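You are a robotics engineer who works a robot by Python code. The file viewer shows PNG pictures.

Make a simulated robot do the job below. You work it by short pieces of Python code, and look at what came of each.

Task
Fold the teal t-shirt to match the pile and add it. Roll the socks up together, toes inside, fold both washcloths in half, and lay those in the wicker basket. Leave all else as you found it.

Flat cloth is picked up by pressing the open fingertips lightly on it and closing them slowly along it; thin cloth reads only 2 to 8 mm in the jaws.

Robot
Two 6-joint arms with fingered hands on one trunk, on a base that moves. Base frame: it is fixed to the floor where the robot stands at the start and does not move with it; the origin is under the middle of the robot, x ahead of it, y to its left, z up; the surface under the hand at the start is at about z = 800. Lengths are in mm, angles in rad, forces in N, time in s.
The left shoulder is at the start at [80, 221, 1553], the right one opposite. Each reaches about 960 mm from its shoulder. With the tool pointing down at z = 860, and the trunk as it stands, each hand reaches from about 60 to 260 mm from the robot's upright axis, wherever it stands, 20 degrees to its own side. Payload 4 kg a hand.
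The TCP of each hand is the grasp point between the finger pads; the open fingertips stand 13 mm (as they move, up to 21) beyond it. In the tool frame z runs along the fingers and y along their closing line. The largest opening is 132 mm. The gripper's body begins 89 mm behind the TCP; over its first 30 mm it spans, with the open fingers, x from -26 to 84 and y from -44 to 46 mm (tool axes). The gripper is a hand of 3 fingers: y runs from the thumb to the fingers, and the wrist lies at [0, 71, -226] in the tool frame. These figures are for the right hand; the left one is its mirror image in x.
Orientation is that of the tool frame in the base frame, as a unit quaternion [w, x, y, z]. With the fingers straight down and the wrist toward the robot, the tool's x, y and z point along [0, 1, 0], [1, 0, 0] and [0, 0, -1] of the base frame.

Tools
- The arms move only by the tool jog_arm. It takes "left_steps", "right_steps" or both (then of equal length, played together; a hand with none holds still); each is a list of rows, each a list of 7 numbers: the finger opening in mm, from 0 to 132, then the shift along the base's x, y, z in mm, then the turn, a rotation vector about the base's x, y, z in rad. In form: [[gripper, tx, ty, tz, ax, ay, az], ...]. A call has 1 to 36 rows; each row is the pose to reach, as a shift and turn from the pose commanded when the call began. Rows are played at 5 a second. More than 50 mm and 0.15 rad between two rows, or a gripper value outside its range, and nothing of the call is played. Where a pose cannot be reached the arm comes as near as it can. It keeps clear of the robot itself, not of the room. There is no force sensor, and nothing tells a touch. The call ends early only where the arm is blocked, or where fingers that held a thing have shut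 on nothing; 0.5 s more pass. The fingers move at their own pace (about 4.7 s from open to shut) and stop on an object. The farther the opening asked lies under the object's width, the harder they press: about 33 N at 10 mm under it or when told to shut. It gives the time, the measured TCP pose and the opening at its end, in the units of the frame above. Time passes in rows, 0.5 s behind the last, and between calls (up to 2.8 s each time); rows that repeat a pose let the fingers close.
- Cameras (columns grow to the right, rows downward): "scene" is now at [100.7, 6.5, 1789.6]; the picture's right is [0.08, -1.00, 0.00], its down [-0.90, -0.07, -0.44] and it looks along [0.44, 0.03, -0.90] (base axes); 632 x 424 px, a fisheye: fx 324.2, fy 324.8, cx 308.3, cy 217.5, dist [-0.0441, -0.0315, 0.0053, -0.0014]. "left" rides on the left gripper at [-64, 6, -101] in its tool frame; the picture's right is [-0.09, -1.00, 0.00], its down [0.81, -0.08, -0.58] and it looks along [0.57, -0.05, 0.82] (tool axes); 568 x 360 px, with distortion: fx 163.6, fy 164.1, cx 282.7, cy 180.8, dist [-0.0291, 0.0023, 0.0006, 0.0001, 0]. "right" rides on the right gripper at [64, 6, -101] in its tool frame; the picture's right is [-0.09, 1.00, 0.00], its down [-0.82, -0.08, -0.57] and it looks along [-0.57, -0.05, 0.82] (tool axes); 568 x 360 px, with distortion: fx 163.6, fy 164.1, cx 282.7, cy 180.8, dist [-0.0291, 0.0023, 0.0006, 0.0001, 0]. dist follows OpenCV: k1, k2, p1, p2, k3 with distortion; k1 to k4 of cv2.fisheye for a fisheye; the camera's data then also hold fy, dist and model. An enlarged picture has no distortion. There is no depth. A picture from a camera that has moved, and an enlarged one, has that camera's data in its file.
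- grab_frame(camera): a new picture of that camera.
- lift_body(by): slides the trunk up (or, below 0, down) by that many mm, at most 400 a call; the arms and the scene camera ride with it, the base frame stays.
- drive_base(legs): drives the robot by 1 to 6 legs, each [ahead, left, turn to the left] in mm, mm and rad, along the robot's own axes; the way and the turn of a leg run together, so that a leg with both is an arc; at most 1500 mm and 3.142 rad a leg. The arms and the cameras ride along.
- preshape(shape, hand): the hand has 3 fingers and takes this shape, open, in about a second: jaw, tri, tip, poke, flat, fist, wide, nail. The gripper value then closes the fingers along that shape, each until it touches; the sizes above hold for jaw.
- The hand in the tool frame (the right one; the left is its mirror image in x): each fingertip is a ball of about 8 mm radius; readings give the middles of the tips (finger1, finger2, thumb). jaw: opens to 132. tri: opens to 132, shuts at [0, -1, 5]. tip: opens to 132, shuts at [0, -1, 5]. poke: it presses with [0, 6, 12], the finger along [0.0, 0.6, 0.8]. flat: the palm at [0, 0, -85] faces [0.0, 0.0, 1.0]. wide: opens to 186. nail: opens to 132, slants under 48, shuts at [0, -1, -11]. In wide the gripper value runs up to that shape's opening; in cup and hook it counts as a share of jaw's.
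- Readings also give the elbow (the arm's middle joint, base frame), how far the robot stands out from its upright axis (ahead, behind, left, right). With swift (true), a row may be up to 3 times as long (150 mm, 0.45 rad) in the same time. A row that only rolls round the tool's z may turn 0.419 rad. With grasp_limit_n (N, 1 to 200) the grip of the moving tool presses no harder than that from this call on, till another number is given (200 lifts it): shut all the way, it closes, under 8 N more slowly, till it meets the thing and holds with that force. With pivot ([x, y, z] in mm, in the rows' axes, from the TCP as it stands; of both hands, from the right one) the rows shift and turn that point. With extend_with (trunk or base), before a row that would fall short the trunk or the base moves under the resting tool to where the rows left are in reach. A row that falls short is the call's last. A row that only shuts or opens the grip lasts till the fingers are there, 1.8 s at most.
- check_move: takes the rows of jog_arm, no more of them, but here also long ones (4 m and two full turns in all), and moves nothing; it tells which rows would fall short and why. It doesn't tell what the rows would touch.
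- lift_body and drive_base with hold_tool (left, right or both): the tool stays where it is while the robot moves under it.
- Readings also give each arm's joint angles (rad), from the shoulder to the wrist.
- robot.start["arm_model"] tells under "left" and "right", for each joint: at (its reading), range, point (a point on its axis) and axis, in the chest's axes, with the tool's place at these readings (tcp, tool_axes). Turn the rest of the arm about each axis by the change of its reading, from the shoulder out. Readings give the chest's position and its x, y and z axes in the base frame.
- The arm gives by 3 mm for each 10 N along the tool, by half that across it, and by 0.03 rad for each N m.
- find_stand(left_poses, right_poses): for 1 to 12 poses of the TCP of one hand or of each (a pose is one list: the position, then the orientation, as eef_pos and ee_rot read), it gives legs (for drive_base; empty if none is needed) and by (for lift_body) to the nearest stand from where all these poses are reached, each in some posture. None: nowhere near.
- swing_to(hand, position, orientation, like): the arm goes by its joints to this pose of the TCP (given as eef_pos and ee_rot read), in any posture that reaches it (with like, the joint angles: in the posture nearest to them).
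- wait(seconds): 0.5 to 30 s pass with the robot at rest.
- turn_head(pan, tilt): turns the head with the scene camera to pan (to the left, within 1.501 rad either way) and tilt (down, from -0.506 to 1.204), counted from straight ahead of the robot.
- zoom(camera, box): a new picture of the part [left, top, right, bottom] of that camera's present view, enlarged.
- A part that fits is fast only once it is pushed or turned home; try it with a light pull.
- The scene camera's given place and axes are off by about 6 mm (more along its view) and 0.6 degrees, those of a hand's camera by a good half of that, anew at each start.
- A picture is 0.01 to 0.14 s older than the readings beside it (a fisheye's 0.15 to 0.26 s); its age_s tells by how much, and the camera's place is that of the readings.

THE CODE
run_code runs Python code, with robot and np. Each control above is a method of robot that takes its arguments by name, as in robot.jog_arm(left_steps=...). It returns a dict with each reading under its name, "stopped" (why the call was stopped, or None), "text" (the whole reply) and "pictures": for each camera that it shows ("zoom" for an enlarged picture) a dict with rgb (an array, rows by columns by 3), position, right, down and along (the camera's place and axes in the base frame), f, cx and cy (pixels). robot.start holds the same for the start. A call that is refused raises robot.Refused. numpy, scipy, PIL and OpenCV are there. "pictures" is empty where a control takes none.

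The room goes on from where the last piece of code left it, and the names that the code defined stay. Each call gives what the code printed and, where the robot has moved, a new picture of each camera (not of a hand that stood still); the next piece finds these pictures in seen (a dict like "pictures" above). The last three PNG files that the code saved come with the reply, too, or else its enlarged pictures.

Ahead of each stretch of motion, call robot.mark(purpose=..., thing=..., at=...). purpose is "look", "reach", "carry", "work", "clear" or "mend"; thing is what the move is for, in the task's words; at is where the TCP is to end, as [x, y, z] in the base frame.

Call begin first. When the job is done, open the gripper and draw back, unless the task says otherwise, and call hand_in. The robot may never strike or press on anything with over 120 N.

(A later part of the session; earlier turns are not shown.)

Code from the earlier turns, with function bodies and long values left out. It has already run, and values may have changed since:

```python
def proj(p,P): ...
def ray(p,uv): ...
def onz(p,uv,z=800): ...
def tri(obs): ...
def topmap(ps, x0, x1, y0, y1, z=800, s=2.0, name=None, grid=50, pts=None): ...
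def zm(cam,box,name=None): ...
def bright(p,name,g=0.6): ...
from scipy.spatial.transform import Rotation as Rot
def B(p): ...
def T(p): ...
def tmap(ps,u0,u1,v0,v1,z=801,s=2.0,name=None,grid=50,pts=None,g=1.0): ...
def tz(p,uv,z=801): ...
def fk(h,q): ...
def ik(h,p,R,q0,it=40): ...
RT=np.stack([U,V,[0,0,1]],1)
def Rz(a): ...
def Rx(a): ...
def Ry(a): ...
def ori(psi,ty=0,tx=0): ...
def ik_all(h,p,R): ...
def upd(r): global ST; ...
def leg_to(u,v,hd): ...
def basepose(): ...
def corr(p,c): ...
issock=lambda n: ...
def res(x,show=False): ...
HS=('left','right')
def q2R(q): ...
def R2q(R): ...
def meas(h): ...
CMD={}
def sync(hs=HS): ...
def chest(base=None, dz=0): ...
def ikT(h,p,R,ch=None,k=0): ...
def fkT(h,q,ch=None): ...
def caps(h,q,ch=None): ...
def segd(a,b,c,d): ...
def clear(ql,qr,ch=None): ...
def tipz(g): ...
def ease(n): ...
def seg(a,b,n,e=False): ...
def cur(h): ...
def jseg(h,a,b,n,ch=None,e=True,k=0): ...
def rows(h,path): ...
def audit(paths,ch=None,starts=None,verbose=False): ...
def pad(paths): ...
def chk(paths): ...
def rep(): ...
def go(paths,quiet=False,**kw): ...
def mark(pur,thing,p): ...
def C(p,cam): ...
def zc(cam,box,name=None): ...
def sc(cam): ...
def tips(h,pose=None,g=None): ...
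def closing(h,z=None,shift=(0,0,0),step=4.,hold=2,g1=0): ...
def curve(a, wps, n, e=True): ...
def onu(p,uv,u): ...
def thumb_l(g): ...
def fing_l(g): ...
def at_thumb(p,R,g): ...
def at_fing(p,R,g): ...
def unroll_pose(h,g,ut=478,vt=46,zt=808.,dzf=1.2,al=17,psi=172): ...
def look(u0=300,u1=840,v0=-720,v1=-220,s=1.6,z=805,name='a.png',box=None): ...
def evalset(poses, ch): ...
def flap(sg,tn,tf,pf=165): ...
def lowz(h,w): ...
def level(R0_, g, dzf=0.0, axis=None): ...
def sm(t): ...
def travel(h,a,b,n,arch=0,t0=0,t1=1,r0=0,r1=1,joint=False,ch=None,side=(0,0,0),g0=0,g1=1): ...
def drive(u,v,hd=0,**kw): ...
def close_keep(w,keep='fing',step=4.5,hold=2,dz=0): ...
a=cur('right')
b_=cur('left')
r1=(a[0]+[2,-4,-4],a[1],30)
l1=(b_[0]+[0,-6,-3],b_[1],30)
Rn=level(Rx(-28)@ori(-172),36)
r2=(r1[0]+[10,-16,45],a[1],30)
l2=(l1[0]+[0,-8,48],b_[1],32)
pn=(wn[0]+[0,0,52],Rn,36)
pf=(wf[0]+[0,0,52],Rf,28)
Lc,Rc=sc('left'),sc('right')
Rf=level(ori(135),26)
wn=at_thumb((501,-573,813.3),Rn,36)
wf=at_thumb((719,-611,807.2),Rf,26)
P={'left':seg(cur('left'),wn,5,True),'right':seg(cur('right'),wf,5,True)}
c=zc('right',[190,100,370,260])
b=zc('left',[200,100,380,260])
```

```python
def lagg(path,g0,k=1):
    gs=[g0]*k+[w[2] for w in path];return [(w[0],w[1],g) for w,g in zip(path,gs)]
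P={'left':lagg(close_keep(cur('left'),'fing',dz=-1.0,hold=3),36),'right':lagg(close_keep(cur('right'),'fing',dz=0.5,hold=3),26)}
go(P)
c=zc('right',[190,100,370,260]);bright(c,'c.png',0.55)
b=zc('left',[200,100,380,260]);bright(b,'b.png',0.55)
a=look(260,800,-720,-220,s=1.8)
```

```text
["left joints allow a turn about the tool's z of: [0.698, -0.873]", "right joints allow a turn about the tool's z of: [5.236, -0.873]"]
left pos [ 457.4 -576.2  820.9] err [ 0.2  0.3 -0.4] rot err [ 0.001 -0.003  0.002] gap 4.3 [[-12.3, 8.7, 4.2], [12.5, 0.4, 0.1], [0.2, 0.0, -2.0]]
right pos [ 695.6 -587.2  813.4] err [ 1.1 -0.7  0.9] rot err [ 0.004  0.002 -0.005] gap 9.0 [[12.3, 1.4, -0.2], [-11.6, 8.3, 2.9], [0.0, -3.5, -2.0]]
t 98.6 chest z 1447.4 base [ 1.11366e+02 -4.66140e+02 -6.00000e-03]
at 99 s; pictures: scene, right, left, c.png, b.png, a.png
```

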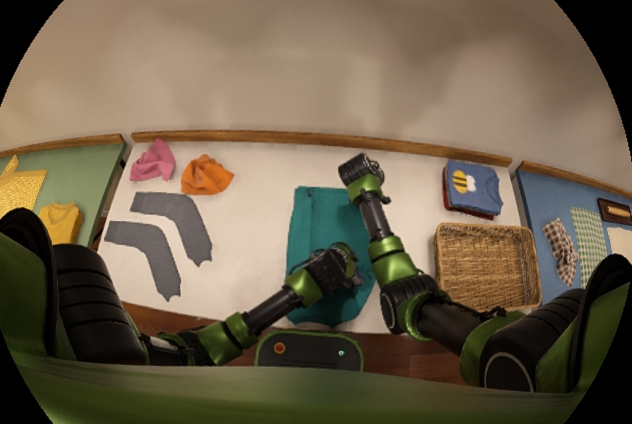

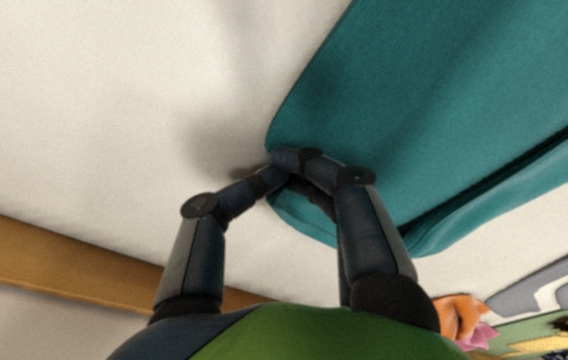

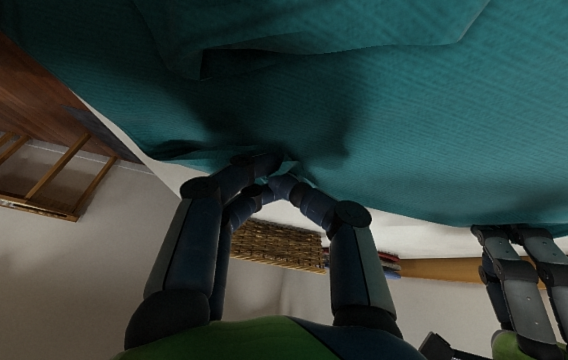

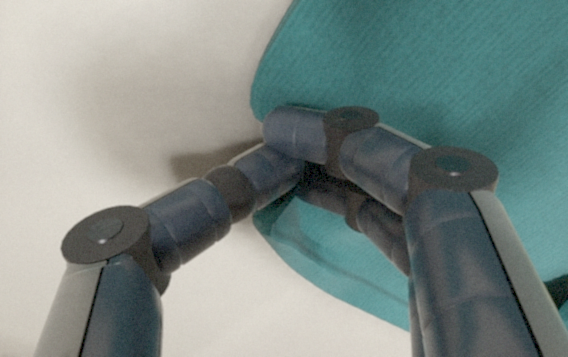

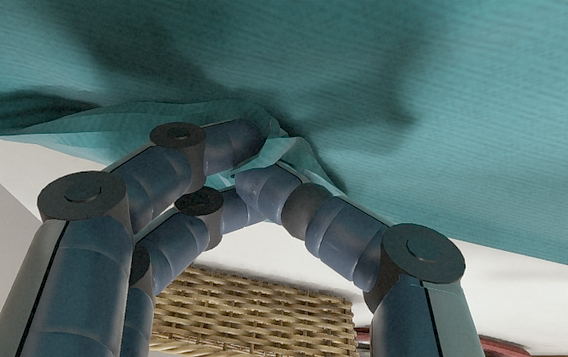

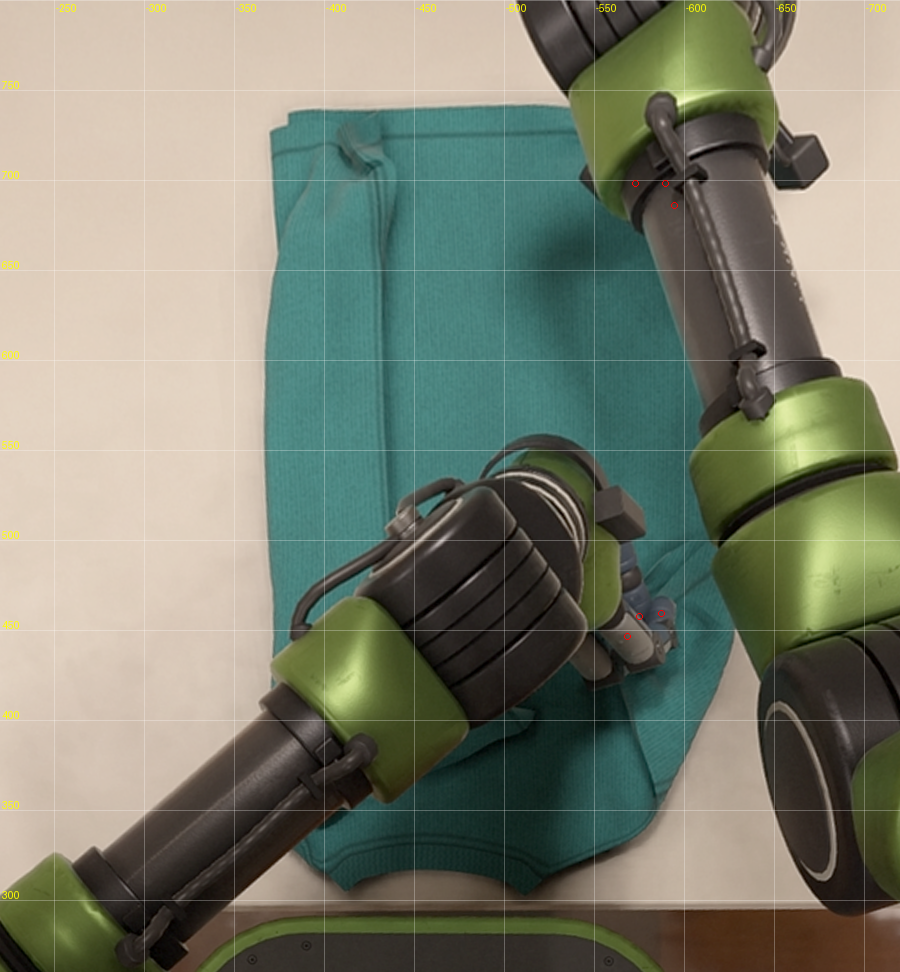

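```python
a=cur('left');b_=cur('right')
P={'left':curve(a,[((448,-556,876),Rx(-28)@ori(-165),0),((422,-495,890),Rx(-25)@ori(-145),0),((402,-446,854),Rx(-20)@ori(-130),0),((399,-436,835),Rx(-18)@ori(-128),0)],16),
   'right':curve(b_,[((699,-582,844),ori(130),0),((703,-552,860),Rx(-5)@ori(125),0),((708,-520,846),Rx(-12)@ori(125),0),((709,-508,830),Rx(-14)@ori(125),0)],16)}
audit(P);chk(P)
mark('work','teal t-shirt',P['left'][-1][0])
go(P)
a=look(260,800,-720,-220,s=1.8)
tmap([sc('right')],520,780,-620,-400,z=806,s=3,name='b.png',g=0.6,grid=20,pts=tips('right'))
```

```text
left n 16 step 17 mm 0.076 rad, dq 0.07, margin 0.47, |j6|min 0.93 bad []
right n 16 step 11 mm 0.035 rad, dq 0.08, margin 0.52, |j6|min 1.24 bad []
arm clearance 19 at 0
every row is in reach
left fingertips at the last pose, as now bent (base frame): [[492.0, -312.0, 831.0], [516.0, -313.0, 837.0], [505.0, -307.0, 837.0]]
right fingertips at the last pose, as now bent (base frame): [[815.0, -298.0, 832.0], [825.0, -276.0, 824.0], [826.0, -291.0, 833.0]]
["left joints allow a turn about the tool's z of: [1.222, -0.873]", "right joints allow a turn about the tool's z of: [0.349, -1.222]"]
left pos [ 399.5 -435.8  834.8] err [ 0.5  0.2 -0.2] rot err [ 0.002 -0.003 -0.004] gap 4.3 [[-12.3, 8.7, 4.2], [12.5, 0.4, 0.1], [0.2, 0.0, -2.0]]
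right pos [ 710.4 -507.7  830.7] err [1.4 0.3 0.7] rot err [ 0.001 -0.    -0.003] gap 8.6 [[12.2, 1.3, 0.8], [-11.6, 8.3, 2.9], [0.0, -3.5, -2.0]]
t 102.8 chest z 1447.4 base [ 1.11366e+02 -4.66140e+02 -6.00000e-03]
at 103 s; pictures: scene, right, left, a.png, b.png
```

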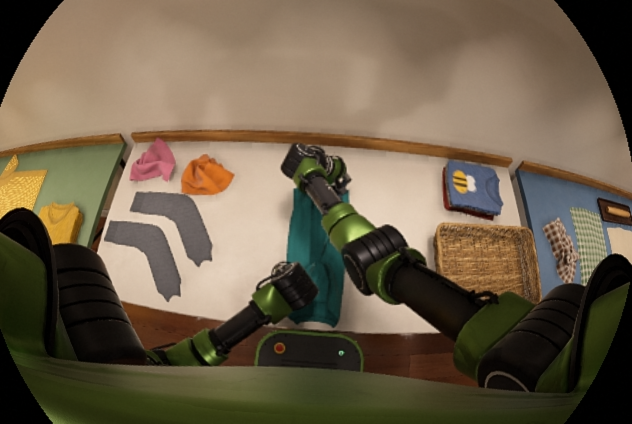

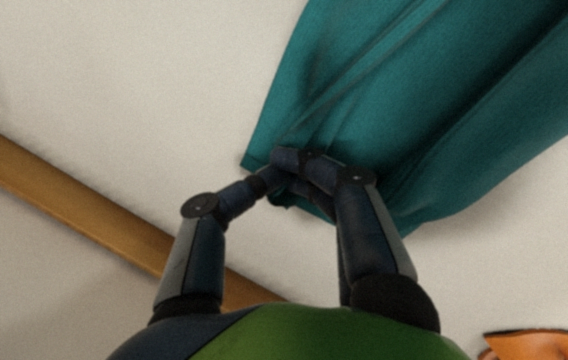

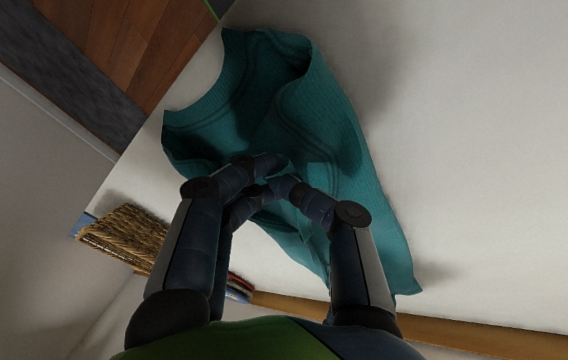

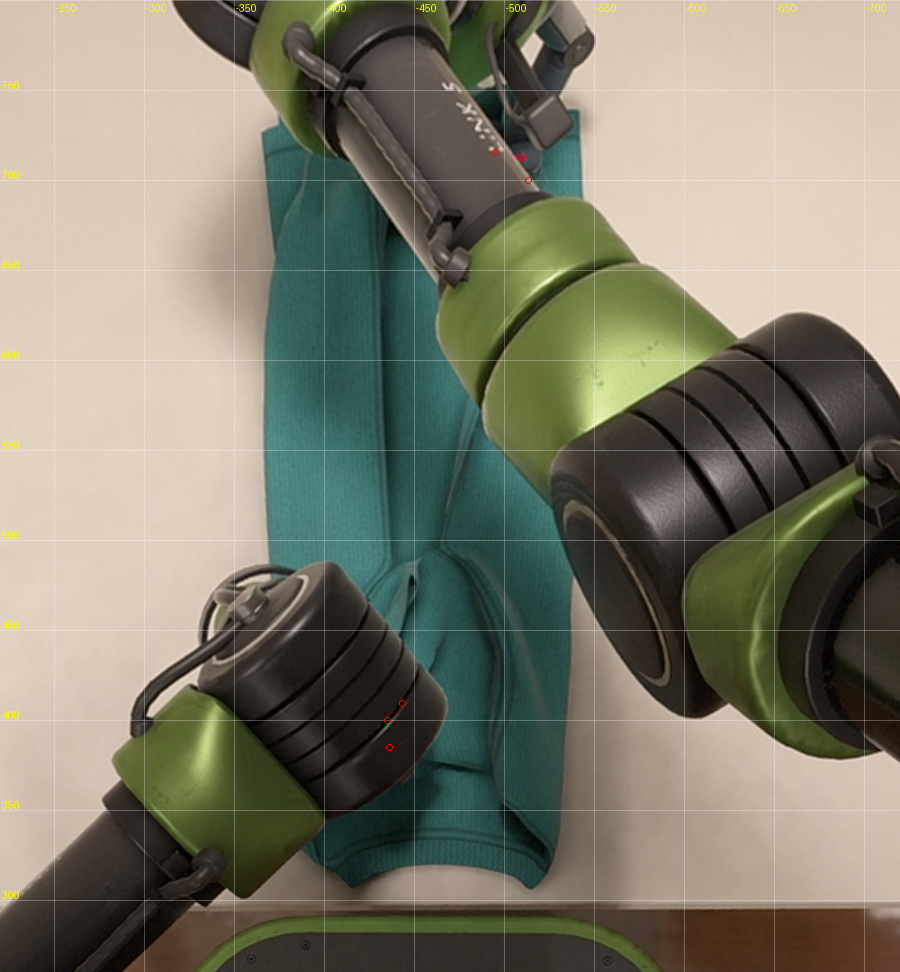

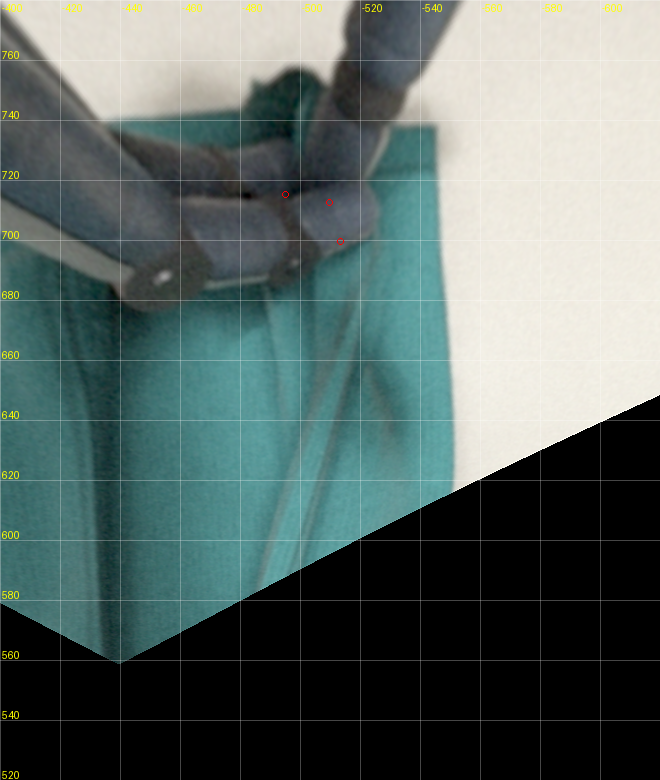

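```python
a=cur('left');b_=cur('right')
l0=(a[0]+[-8,-22,-6],a[1],0);r0=(b_[0]+[0,2,-4],b_[1],0)
l1=(l0[0]+[2,3,-1],a[1],30);r1=(r0[0]+[0,6,-1],b_[1],30)
l2=(l1[0]+[10,16,50],a[1],32);r2=(r1[0]+[0,8,52],b_[1],32)
P={'left':seg(a,l0,4,True)+seg(l0,l1,5)+seg(l1,l2,4),'right':seg(b_,r0,4,True)+seg(r0,r1,5)+seg(r1,r2,4)}
mark('clear','teal t-shirt',l2[0]);go(P)
a=look(260,800,-720,-220,s=1.8)
```

```text
["left joints allow a turn about the tool's z of: [1.222, -0.524]", "right joints allow a turn about the tool's z of: [0.698, -1.222]"]
left pos [ 403.4 -439.7  877.5] err [ 0.4 -0.7 -0.5] rot err [-0.    -0.002 -0.002] gap 32.4 [[-12.3, 23.4, 5.0], [12.1, 23.0, 5.0], [-0.3, -25.3, 4.2]]
right pos [ 709.9 -491.7  876.9] err [ 0.9  0.3 -0.1] rot err [ 0.001 -0.    -0.003] gap 32.0 [[12.4, 24.0, 5.0], [-12.3, 24.6, 5.1], [0.0, -24.6, 3.5]]
t 106.0 chest z 1447.4 base [ 1.11366e+02 -4.66140e+02 -6.00000e-03]
at 106 s; pictures: scene, right, left, a.png
```

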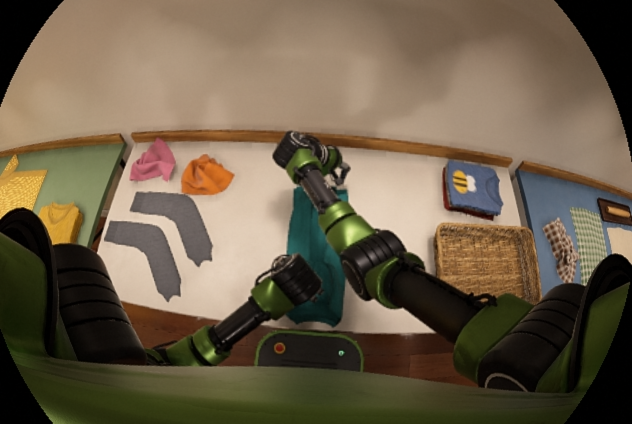

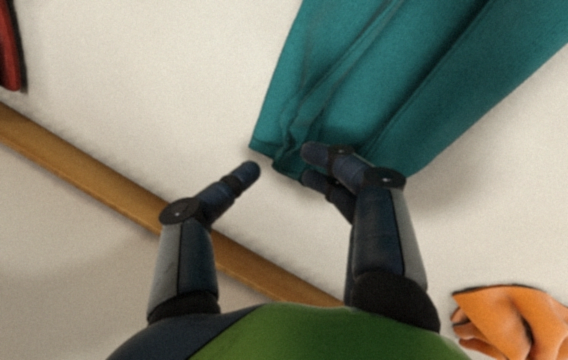

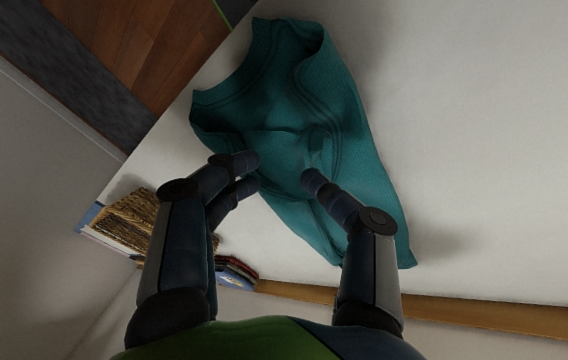

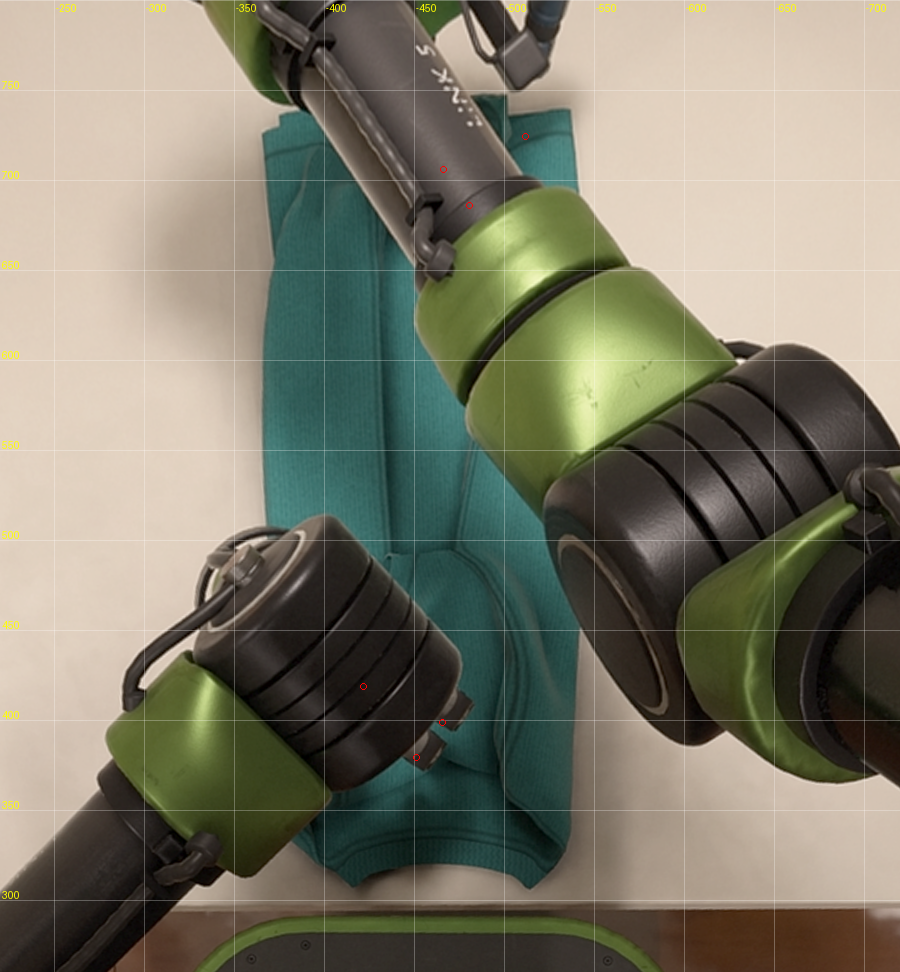

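```python
def pair(c,psi,sep,tl,tr,fw=0,pl=0,pr=0):
    # hands side by side across direction psi (tool y); fw leans the wrists toward tool y
    Rp=Rz(psi-180);c=np.array(c,float)
    return {'left':(c+Rp@[0,sep/2,0],Rp@Ry(-fw)@Rx(-tl)@ori(180+pl)),'right':(c+Rp@[0,-sep/2,0],Rp@Ry(-fw)@Rx(tr)@ori(180+pr))}
for bv in(-590,-620,-650,-680):
  for bu in(80,111):
    ch=chest((bu,bv,0))
    es=[evalset([pair(c,180,120,8,12,0,-18,0)],ch) for c in((712,-455,815),(530,-455,990),(374,-455,835),(505,-455,818),(560,-455,1080))]
    print(bu,bv,[None if e is None else tuple(round(float(x),2) for x in e) for e in es])
best=[]
for bu in(100,130):
 for bv in(-550,-620,-690,-760):
  for hd in(-15,-25,-35,-45):
   for dz in(0,-60):
    for tl,tr in((0,25),(-10,35),(-5,30),(8,20)):
     ch=chest((bu,bv,np.radians(hd)),dz)
     e=evalset([pair((762,-1100,1090),86,120,tl,tr,25),pair((768,-990,990),86,120,tl,tr,25),pair((775,-880,880),86,120,tl,tr,25)],ch)
     if e:best.append((round(min(e[0]*150,e[1]),1),bu,bv,hd,dz,tl,tr,np.round(e,2).tolist()))
best.sort(reverse=True)
for x in best[:14]:print(x)
```

```text
80 -590 [(0.38, 65.66, 0.67), (0.14, 65.52, 1.4), (0.46, 66.01, 0.92), (0.37, 65.88, 0.95), (0.03, 65.33, 1.62)]
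111 -590 [(0.36, 65.69, 0.74), (0.15, 65.54, 1.43), (0.42, 66.02, 0.9), (0.39, 65.93, 0.94), (0.03, 65.34, 1.66)]
80 -620 [(0.45, 65.64, 0.64), (0.21, 65.48, 1.41), (0.47, 65.83, 1.02), (0.48, 65.81, 0.97), (0.09, 65.31, 1.61)]
111 -620 [(0.43, 65.66, 0.72), (0.23, 65.5, 1.44), (0.43, 65.79, 1.04), (0.51, 65.83, 1.0), (0.09, 65.32, 1.65)]
80 -650 [(0.52, 65.61, 0.6), (0.28, 65.45, 1.41), (0.49, 65.67, 1.14), (0.57, 65.73, 0.98), (0.14, 65.3, 1.6)]
111 -650 [(0.5, 65.63, 0.7), (0.3, 65.46, 1.44), (0.45, 65.61, 1.17), (0.61, 65.74, 1.02), (0.15, 65.3, 1.64)]
80 -680 [(0.27, 65.58, 0.48), (0.35, 65.41, 1.4), (0.51, 65.55, 1.2), (0.66, 65.66, 0.99), (0.2, 65.28, 1.59)]
111 -680 [(0.57, 65.6, 0.66), (0.33, 65.42, 1.44), (0.48, 56.49, 1.25), (0.71, 65.66, 1.03), (0.2, 65.28, 1.63)]
(np.float64(17.1), 130, -550, -45, 0, -10, 35, [0.48, 17.13, 0.83])
(np.float64(11.3), 130, -550, -45, 0, -5, 30, [0.24, 11.28, 0.85])
(np.float64(10.2), 100, -620, -35, 0, -10, 35, [0.43, 10.21, 0.85])
(np.float64(4.0), 130, -620, -35, 0, -10, 35, [0.69, 3.98, 0.9])
(np.float64(3.3), 100, -690, -25, 0, -10, 35, [0.57, 3.34, 0.93])
(np.float64(2.7), 130, -550, -45, -60, -10, 35, [0.8, 2.72, 0.93])
(np.float64(0.2), 100, -550, -45, -60, -10, 35, [0.58, 0.18, 0.88])
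(np.float64(-0.7), 100, -690, -25, 0, -5, 30, [0.27, -0.67, 0.93])
(np.float64(-0.9), 130, -620, -35, 0, -5, 30, [0.63, -0.89, 0.94])
(np.float64(-1.7), 130, -620, -25, -60, -10, 35, [0.41, -1.7, 0.84])
(np.float64(-2.3), 130, -620, -35, 0, 0, 25, [0.38, -2.28, 0.95])
(np.float64(-4.2), 130, -550, -45, -60, -5, 30, [0.67, -4.2, 0.96])
(np.float64(-5.9), 100, -550, -45, -60, -5, 30, [0.3, -5.87, 0.87])
(np.float64(-6.7), 130, -690, -25, 0, 0, 25, [0.45, -6.75, 1.04])
at 106 s; pictures: none, as the robot has not moved
```

```python
rng=np.random.default_rng(0);best=[]
def dropscore(x):
    bu,bv,hd,dz,tl,tr,fw,pl,pr=x
    ch=chest((bu,bv,np.radians(hd)),dz)
    e=evalset([pair((762,-1095,1085),86,124,tl,tr,fw,pl,pr),pair((768,-990,990),86,124,tl,tr,fw,pl,pr),pair((775,-880,880),86,124,tl,tr,fw,pl,pr)],ch)
    if not e:return -999,e
    return min(e[0]*120,e[1],40)-0.3*(abs(tl)+abs(tr)+abs(pl)+abs(pr))*0.5,e
lo=np.array([60,-800,-75,-120,-25,0,0,-20,-20.]);hi=np.array([130,-400,-15,60,15,40,40,20,20.])
x=np.array([130,-550,-45,0,-10,35,25,0,0.]);s0,e0=dropscore(x)
for i in range(900):
    y=np.clip(x+rng.normal(size=9)*(hi-lo)*0.08*(rng.random(9)<0.5),lo,hi);s1,e1=dropscore(y)
    if s1>s0:x,s0,e0=y,s1,e1
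print(x.round(0),s0,e0)
```

```text
[ 123. -547.  -43.  -24.   -2.   39.   35.    0.   -0.] 33.90857494847328 (np.float64(0.337917345185032), np.float64(41.49395930668291), np.float64(0.8581766671013431))
at 106 s; pictures: none, as the robot has not moved
```

```python
mark('reach','teal t-shirt',[712,-515,815])
drive(112,-602);rep()
a=look(260,800,-620,-280,s=2.0)
```

```text
None base [ 1.14742e+02 -6.07089e+02  5.00000e-03]
left pos [ 404.5 -576.4  877.8] err [0. 0. 0.] rot err [0. 0. 0.] gap 32.4 [[-12.3, 23.4, 5.0], [12.1, 23.0, 5.0], [-0.3, -25.3, 4.2]]
right pos [ 712.1 -627.   877.1] err [0. 0. 0.] rot err [0. 0. 0.] gap 32.0 [[12.4, 24.0, 5.0], [-12.3, 24.6, 5.1], [0.0, -24.6, 3.5]]
t 108.1 chest z 1447.4 base [ 1.14742e+02 -6.07089e+02  5.00000e-03]
at 108 s; pictures: scene, right, left, a.png
```

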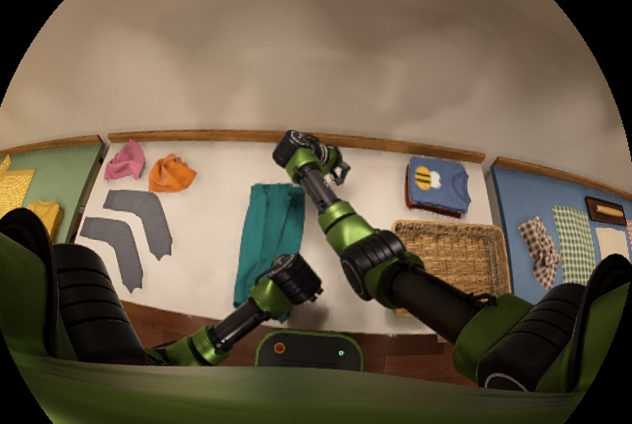

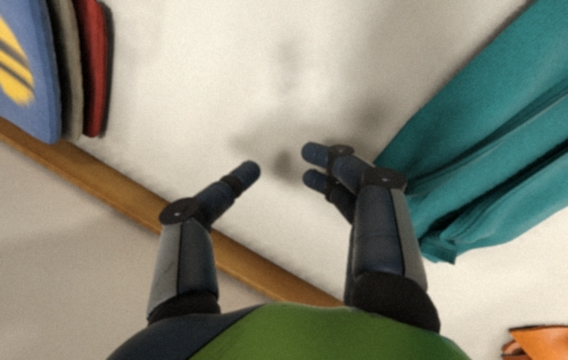

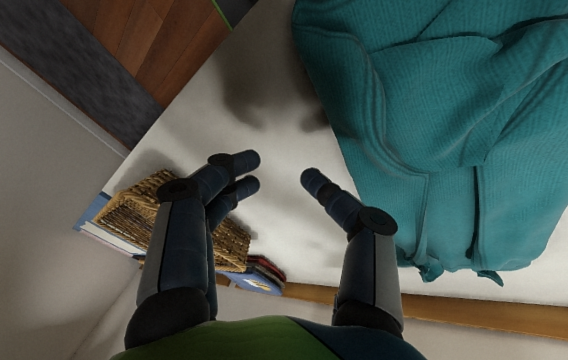

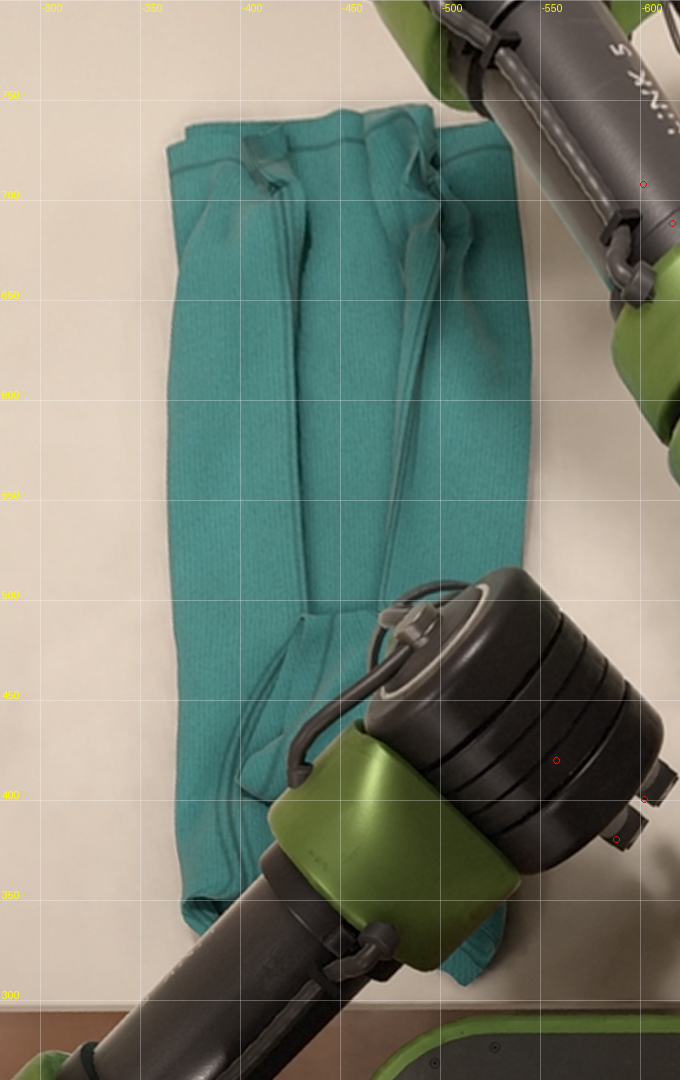

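```python
Rl=level(Rx(-5)@ori(166),34);Rr=level(Rx(14)@ori(180),34)
wl=at_thumb((733,-394,808.5),Rl,34);wr=at_thumb((737,-511,808.5),Rr,34)
pl_=(wl[0]+[0,0,48],Rl,34);pr_=(wr[0]+[0,0,48],Rr,34)
n=26
PL=jseg('left',cur('left'),pl_,n,e=False)
P={'left':PL,'right':travel('right',cur('right'),pr_,n,0,0.55,1,0.3,1)}
print([(np.round(w[0]).tolist(),round(lowz('left',w))) for w in PL[::2]])
audit(P)
print(ikT('left',*cur('left')[:2])[0].round(2),ikT('left',*pl_[:2])[0].round(2))
```

```text
[([429.0, -588.0, 878.0], 859), ([479.0, -605.0, 884.0], 862), ([531.0, -607.0, 893.0], 867), ([581.0, -594.0, 902.0], 874), ([625.0, -567.0, 910.0], 875), ([659.0, -531.0, 913.0], 875), ([682.0, -490.0, 911.0], 874), ([694.0, -451.0, 903.0], 871), ([697.0, -418.0, 891.0], 864), ([695.0, -394.0, 878.0], 855), ([692.0, -382.0, 866.0], 846), ([693.0, -380.0, 858.0], 842), ([702.0, -384.0, 858.0], 845)]
left n 26 step 27 mm 0.206 rad, dq 0.17, margin 0.19, |j6|min 1.06 bad []
right n 26 step 14 mm 0.059 rad, dq 0.07, margin 0.44, |j6|min 0.92 bad []
arm clearance -19 at 6
[-0.8  -0.36  0.    2.11 -0.48 -1.64 -1.43] [ 0.06  0.23  0.    1.44  0.28 -1.06  2.81]
at 108 s; pictures: none, as the robot has not moved
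```

```python
n=22
P={'left':travel('left',cur('left'),pl_,n,45,0,1,joint=True,side=(0,110,0)),'right':travel('right',cur('right'),pr_,n,0,0.6,1,0.4,1)}
print([(np.round(w[0]).tolist(),round(lowz('left',w))) for w in P['left'][::2]])
audit(P)
print(robot.check_move(**{h+'_steps':rows(h,v) for h,v in P.items()})['text'])
print(np.round(np.array(rows('left',P['left']))[:,4:],2))
```

```text
[([410.0, -557.0, 884.0], 865), ([428.0, -516.0, 895.0], 872), ([453.0, -474.0, 905.0], 878), ([484.0, -435.0, 911.0], 879), ([519.0, -400.0, 915.0], 877), ([556.0, -372.0, 915.0], 878), ([594.0, -353.0, 911.0], 880), ([629.0, -344.0, 904.0], 878), ([660.0, -346.0, 894.0], 873), ([685.0, -356.0, 881.0], 865), ([702.0, -375.0, 868.0], 855)]
left n 22 step 25 mm 0.244 rad, dq 0.24, margin 0.19, |j6|min 1.06 bad []
right n 22 step 18 mm 0.081 rad, dq 0.10, margin 0.44, |j6|min 0.92 bad []
arm clearance 45 at 0
left hand would fall short: row 14, 15, 16, 17, 18, 19, 20, 21, 22 (row 14: joint 6 at its end (1 is at the shoulder); short by 7.0 mm and 2.217 rad; another posture of the arm reaches the last pose; with extend_with the robot looks for a place from which the rows are in reach)
left fingertips at the last pose, as now bent (base frame): [[764.0, -164.0, 856.0], [766.0, -188.0, 859.0], [813.0, -174.0, 857.0]]
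right fingertips at the last pose, as now bent (base frame): [[806.0, -311.0, 857.0], [799.0, -289.0, 863.0], [850.0, -286.0, 857.0]]
[[-0.09 -0.07  0.19]
 [-0.19 -0.13  0.39]
 [-0.28 -0.19  0.59]
 [-0.38 -0.25  0.79]
 [-0.47 -0.31  0.99]
 [-0.56 -0.36  1.2 ]
 [-0.65 -0.4   1.41]
 [-0.73 -0.45  1.63]
 [-0.82 -0.48  1.84]
 [-0.9  -0.52  2.06]
 [-0.97 -0.55  2.29]
 [-1.05 -0.57  2.51]
 [-1.12 -0.58  2.74]
 [ 1.1   0.54 -2.77]
 [ 0.99  0.46 -2.57]
 [ 0.88  0.37 -2.37]
 [ 0.77  0.29 -2.17]
 [ 0.66  0.21 -1.96]
 [ 0.55  0.13 -1.76]
 [ 0.44  0.05 -1.55]
 [ 0.33 -0.03 -1.35]
 [ 0.22 -0.11 -1.14]]
at 108 s; pictures: scene
```

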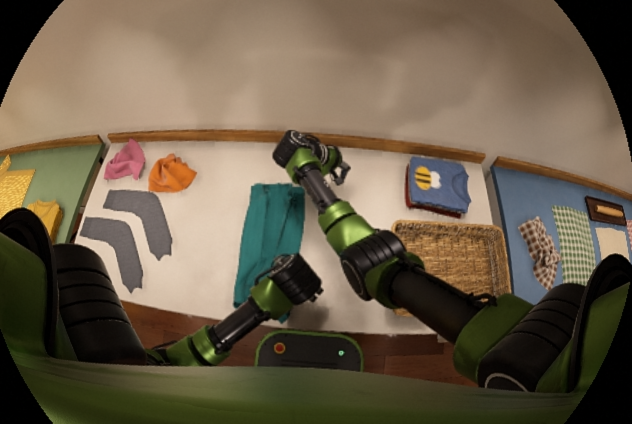

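```python
def rows(h,path):
    p0,R0_=CMD[h];out=[];pv=np.zeros(3)
    for p,R,g in path:
        rv=RT@Rot.from_matrix(R@R0_.T).as_rotvec();a=np.linalg.norm(rv)
        if a>1e-6:
            alt=rv*(a-2*np.pi)/a
            if np.linalg.norm(alt-pv)<np.linalg.norm(rv-pv):rv=alt
        pv=rv;out.append([float(np.clip(g,0,186))]+B(np.array(p,float)-p0).tolist()+rv.tolist())
    return out
chk(P);print(np.linalg.norm(np.diff(np.array(rows('left',P['left']))[:,4:],axis=0),axis=1).round(2))
```

```text
every row is in reach
left fingertips at the last pose, as now bent (base frame): [[764.0, -164.0, 856.0], [766.0, -188.0, 859.0], [813.0, -174.0, 857.0]]
right fingertips at the last pose, as now bent (base frame): [[806.0, -311.0, 857.0], [799.0, -289.0, 863.0], [850.0, -286.0, 857.0]]
[0.23 0.23 0.23 0.23 0.23 0.23 0.23 0.24 0.24 0.24 0.24 0.24 0.24 0.25
 0.25 0.26 0.27 0.28 0.32 0.38 0.49]
at 108 s; pictures: scene
```

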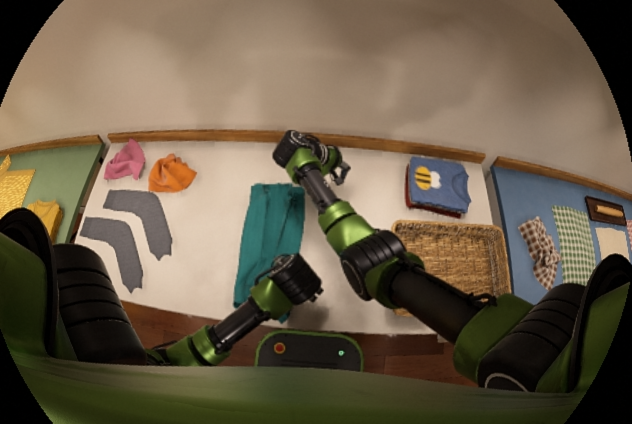

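```python
n=26
P={'left':travel('left',cur('left'),pl_,n,45,0,1,joint=True,side=(0,110,0)),'right':travel('right',cur('right'),pr_,n,0,0.6,1,0.4,1)}
mark('reach','teal t-shirt',wr[0])
go(P,swift=True)
tmap([sc('left')],640,800,-480,-320,z=808,s=4,name='a.png',g=0.6,grid=20,pts=tips('left'))
tmap([sc('right')],640,800,-580,-420,z=808,s=4,name='b.png',g=0.6,grid=20,pts=tips('right'))
```

```text
["left joints allow a turn about the tool's z of: [1.92, 0.0]", "right joints allow a turn about the tool's z of: [1.571, -0.349]"]
left pos [ 708.2 -388.5  861.1] err [-0.1 -1.  -0.4] rot err [-0.004  0.003  0.003] gap 33.8 [[-12.3, 23.4, 5.0], [12.0, 24.0, 4.8], [-0.3, -25.9, 4.4]]
right pos [ 711.4 -512.4  862.4] err [-0.3 -0.5  0.1] rot err [ 0.003 -0.002  0.002] gap 33.5 [[12.4, 24.0, 5.0], [-11.5, 24.8, 5.0], [0.2, -26.2, 4.0]]
t 114.0 chest z 1447.4 base [ 1.14742e+02 -6.07089e+02  5.00000e-03]
at 114 s; pictures: scene, right, left, a.png, b.png
```

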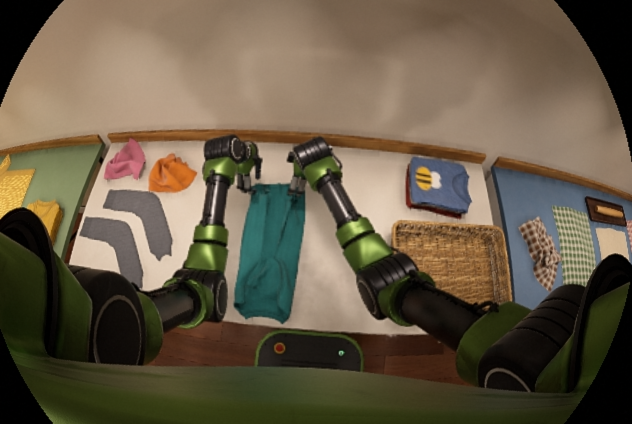

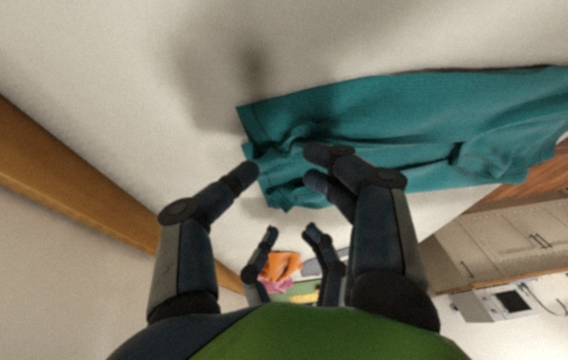

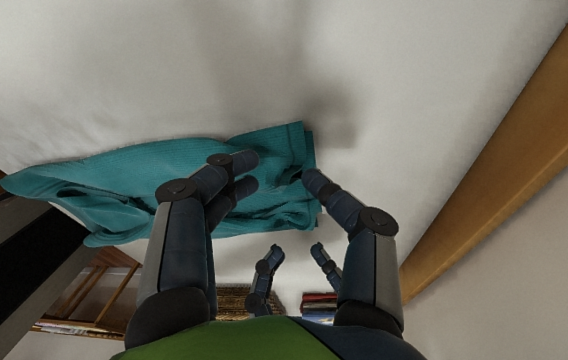

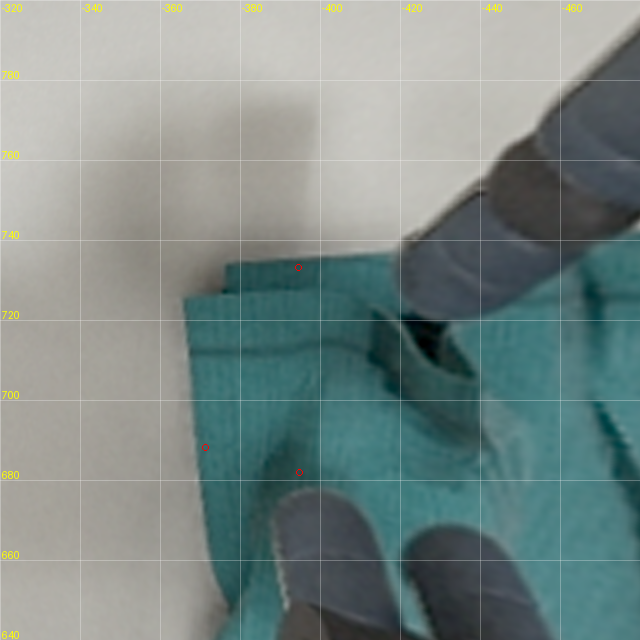

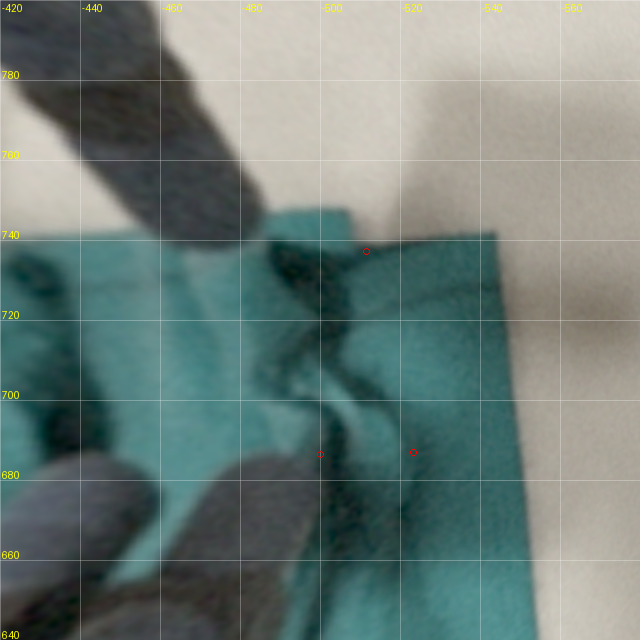

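```python
wl=at_thumb((725,-397,808.3),Rl,34);wr=at_thumb((733,-514,808.3),Rr,34)
P={'left':seg(cur('left'),wl,5,True),'right':seg(cur('right'),wr,5,True)}
for h in HS:P[h]=P[h]+[P[h][-1]]+lagg(close_keep(P[h][-1],'fing',hold=3),34)
go(P)
c=zc('right',[190,100,370,260]);bright(c,'c.png',0.55)
b=zc('left',[200,100,380,260]);bright(b,'b.png',0.55)
a=look(260,800,-620,-280,s=2.0)
```

```text
["left joints allow a turn about the tool's z of: [5.934, -0.175]", "right joints allow a turn about the tool's z of: [1.396, -0.349]"]
left pos [ 684.3 -387.   815.2] err [ 0.4 -0.5  1.2] rot err [-0.004  0.003  0.003] gap 11.2 [[-11.8, 7.7, 3.1], [11.3, 8.4, 3.2], [0.2, -5.6, -1.0]]
right pos [ 690.3 -515.7  816.3] err [-0.5 -0.7  0.9] rot err [ 0.003 -0.002  0.002] gap 6.5 [[12.0, 7.1, 2.1], [-11.8, 6.8, 4.0], [0.4, -4.3, -0.6]]
t 117.8 chest z 1447.5 base [ 1.14742e+02 -6.07089e+02  5.00000e-03]
at 118 s; pictures: scene, right, left, c.png, b.png, a.png
```

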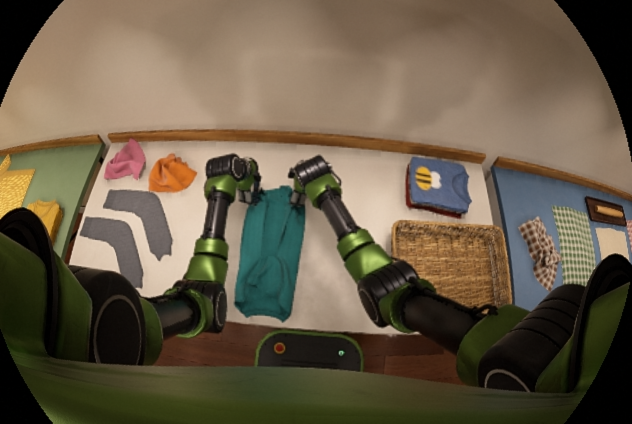

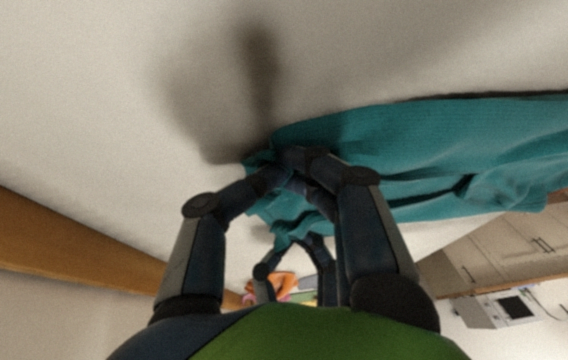

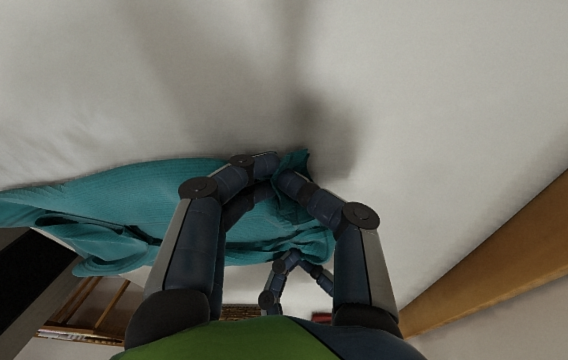

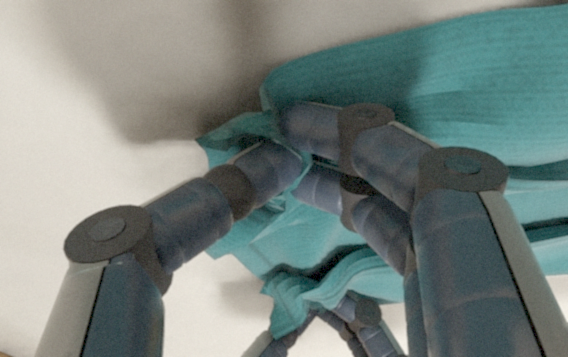

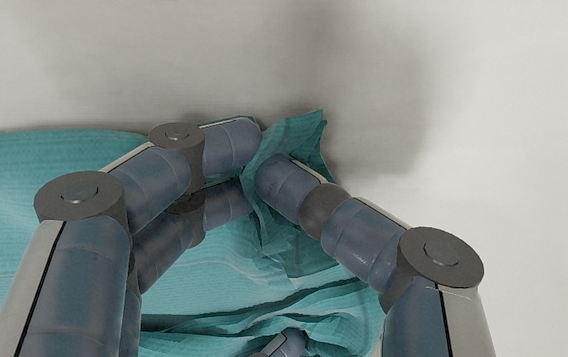

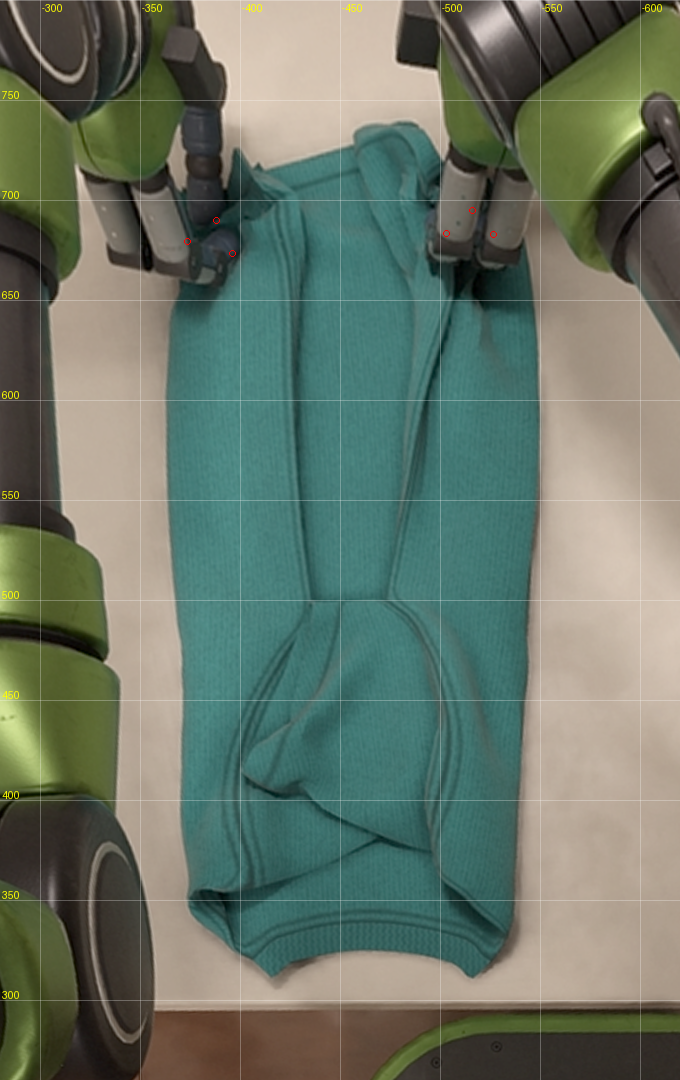

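```python
P={}
for h in HS:
    a=cur(h);p=a[0];du=p[0]-687
    P[h]=curve(a,[((662+du,p[1]-1,868),Ry(-4)@a[1],0),((565+du,p[1]-3,925),Ry(-12)@a[1],0),((468+du,p[1]-4,900),Ry(-18)@a[1],0),((418+du,p[1]-4,852),Ry(-20)@a[1],0)],18)
audit(P);chk(P)
mark('work','teal t-shirt',P['right'][-1][0])
go(P)
c=zc('right',[120,80,400,300]);bright(c,'c.png',0.55)
b=zc('left',[170,80,450,300]);bright(b,'b.png',0.55)
a=look(260,660,-620,-280,s=2.2,z=815)
```

```text
left n 18 step 25 mm 0.030 rad, dq 0.10, margin 0.21, |j6|min 0.61 bad []
right n 18 step 25 mm 0.030 rad, dq 0.10, margin 0.56, |j6|min 0.84 bad []
arm clearance 74 at 5
left hand would fall short: row 15, 16, 17, 18 (row 15: the arm would meet the robot's body; short by 11.0 mm and 0.0 rad; no clear posture reaches the last pose from here; it does with the base 100.0 mm ahead and 0.0 to the left; it does with the tool turned by [0.0, 0.262, 0.0] rad about the base axes; with extend_with the robot looks for a place from which the rows are in reach)
left fingertips at the last pose, as now bent (base frame): [[500.0, -248.0, 847.0], [501.0, -272.0, 847.0], [513.0, -260.0, 855.0]]
right fingertips at the last pose, as now bent (base frame): [[548.0, -394.0, 845.0], [540.0, -372.0, 849.0], [553.0, -381.0, 854.0]]
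["left hand out of reach, approached as far as the arm can: row 15 (row 15: the arm would meet the robot's body; short by 11.0 mm and 0.0 rad)", "left joints allow a turn about the tool's z of: [0.0, -0.175]", "right joints allow a turn about the tool's z of: [1.396, -0.698]"]
left pos [ 449.6 -391.   891.2] err [34.8 -0.6 39.2] rot err [0.001 0.027 0.001] gap 10.1 [[-12.1, 7.7, 2.9], [11.3, 8.4, 3.2], [-0.5, -5.3, -1.0]]
right pos [ 447.6 -520.4  884.5] err [25.9 -1.4 32.5] rot err [0.002 0.023 0.005] gap 6.5 [[12.0, 5.9, 2.8], [-11.8, 6.8, 4.0], [-0.4, -2.9, -0.8]]
t 121.5 chest z 1447.4 base [ 1.14742e+02 -6.07089e+02  5.00000e-03]
at 122 s; pictures: scene, right, left, c.png, b.png, a.png
```

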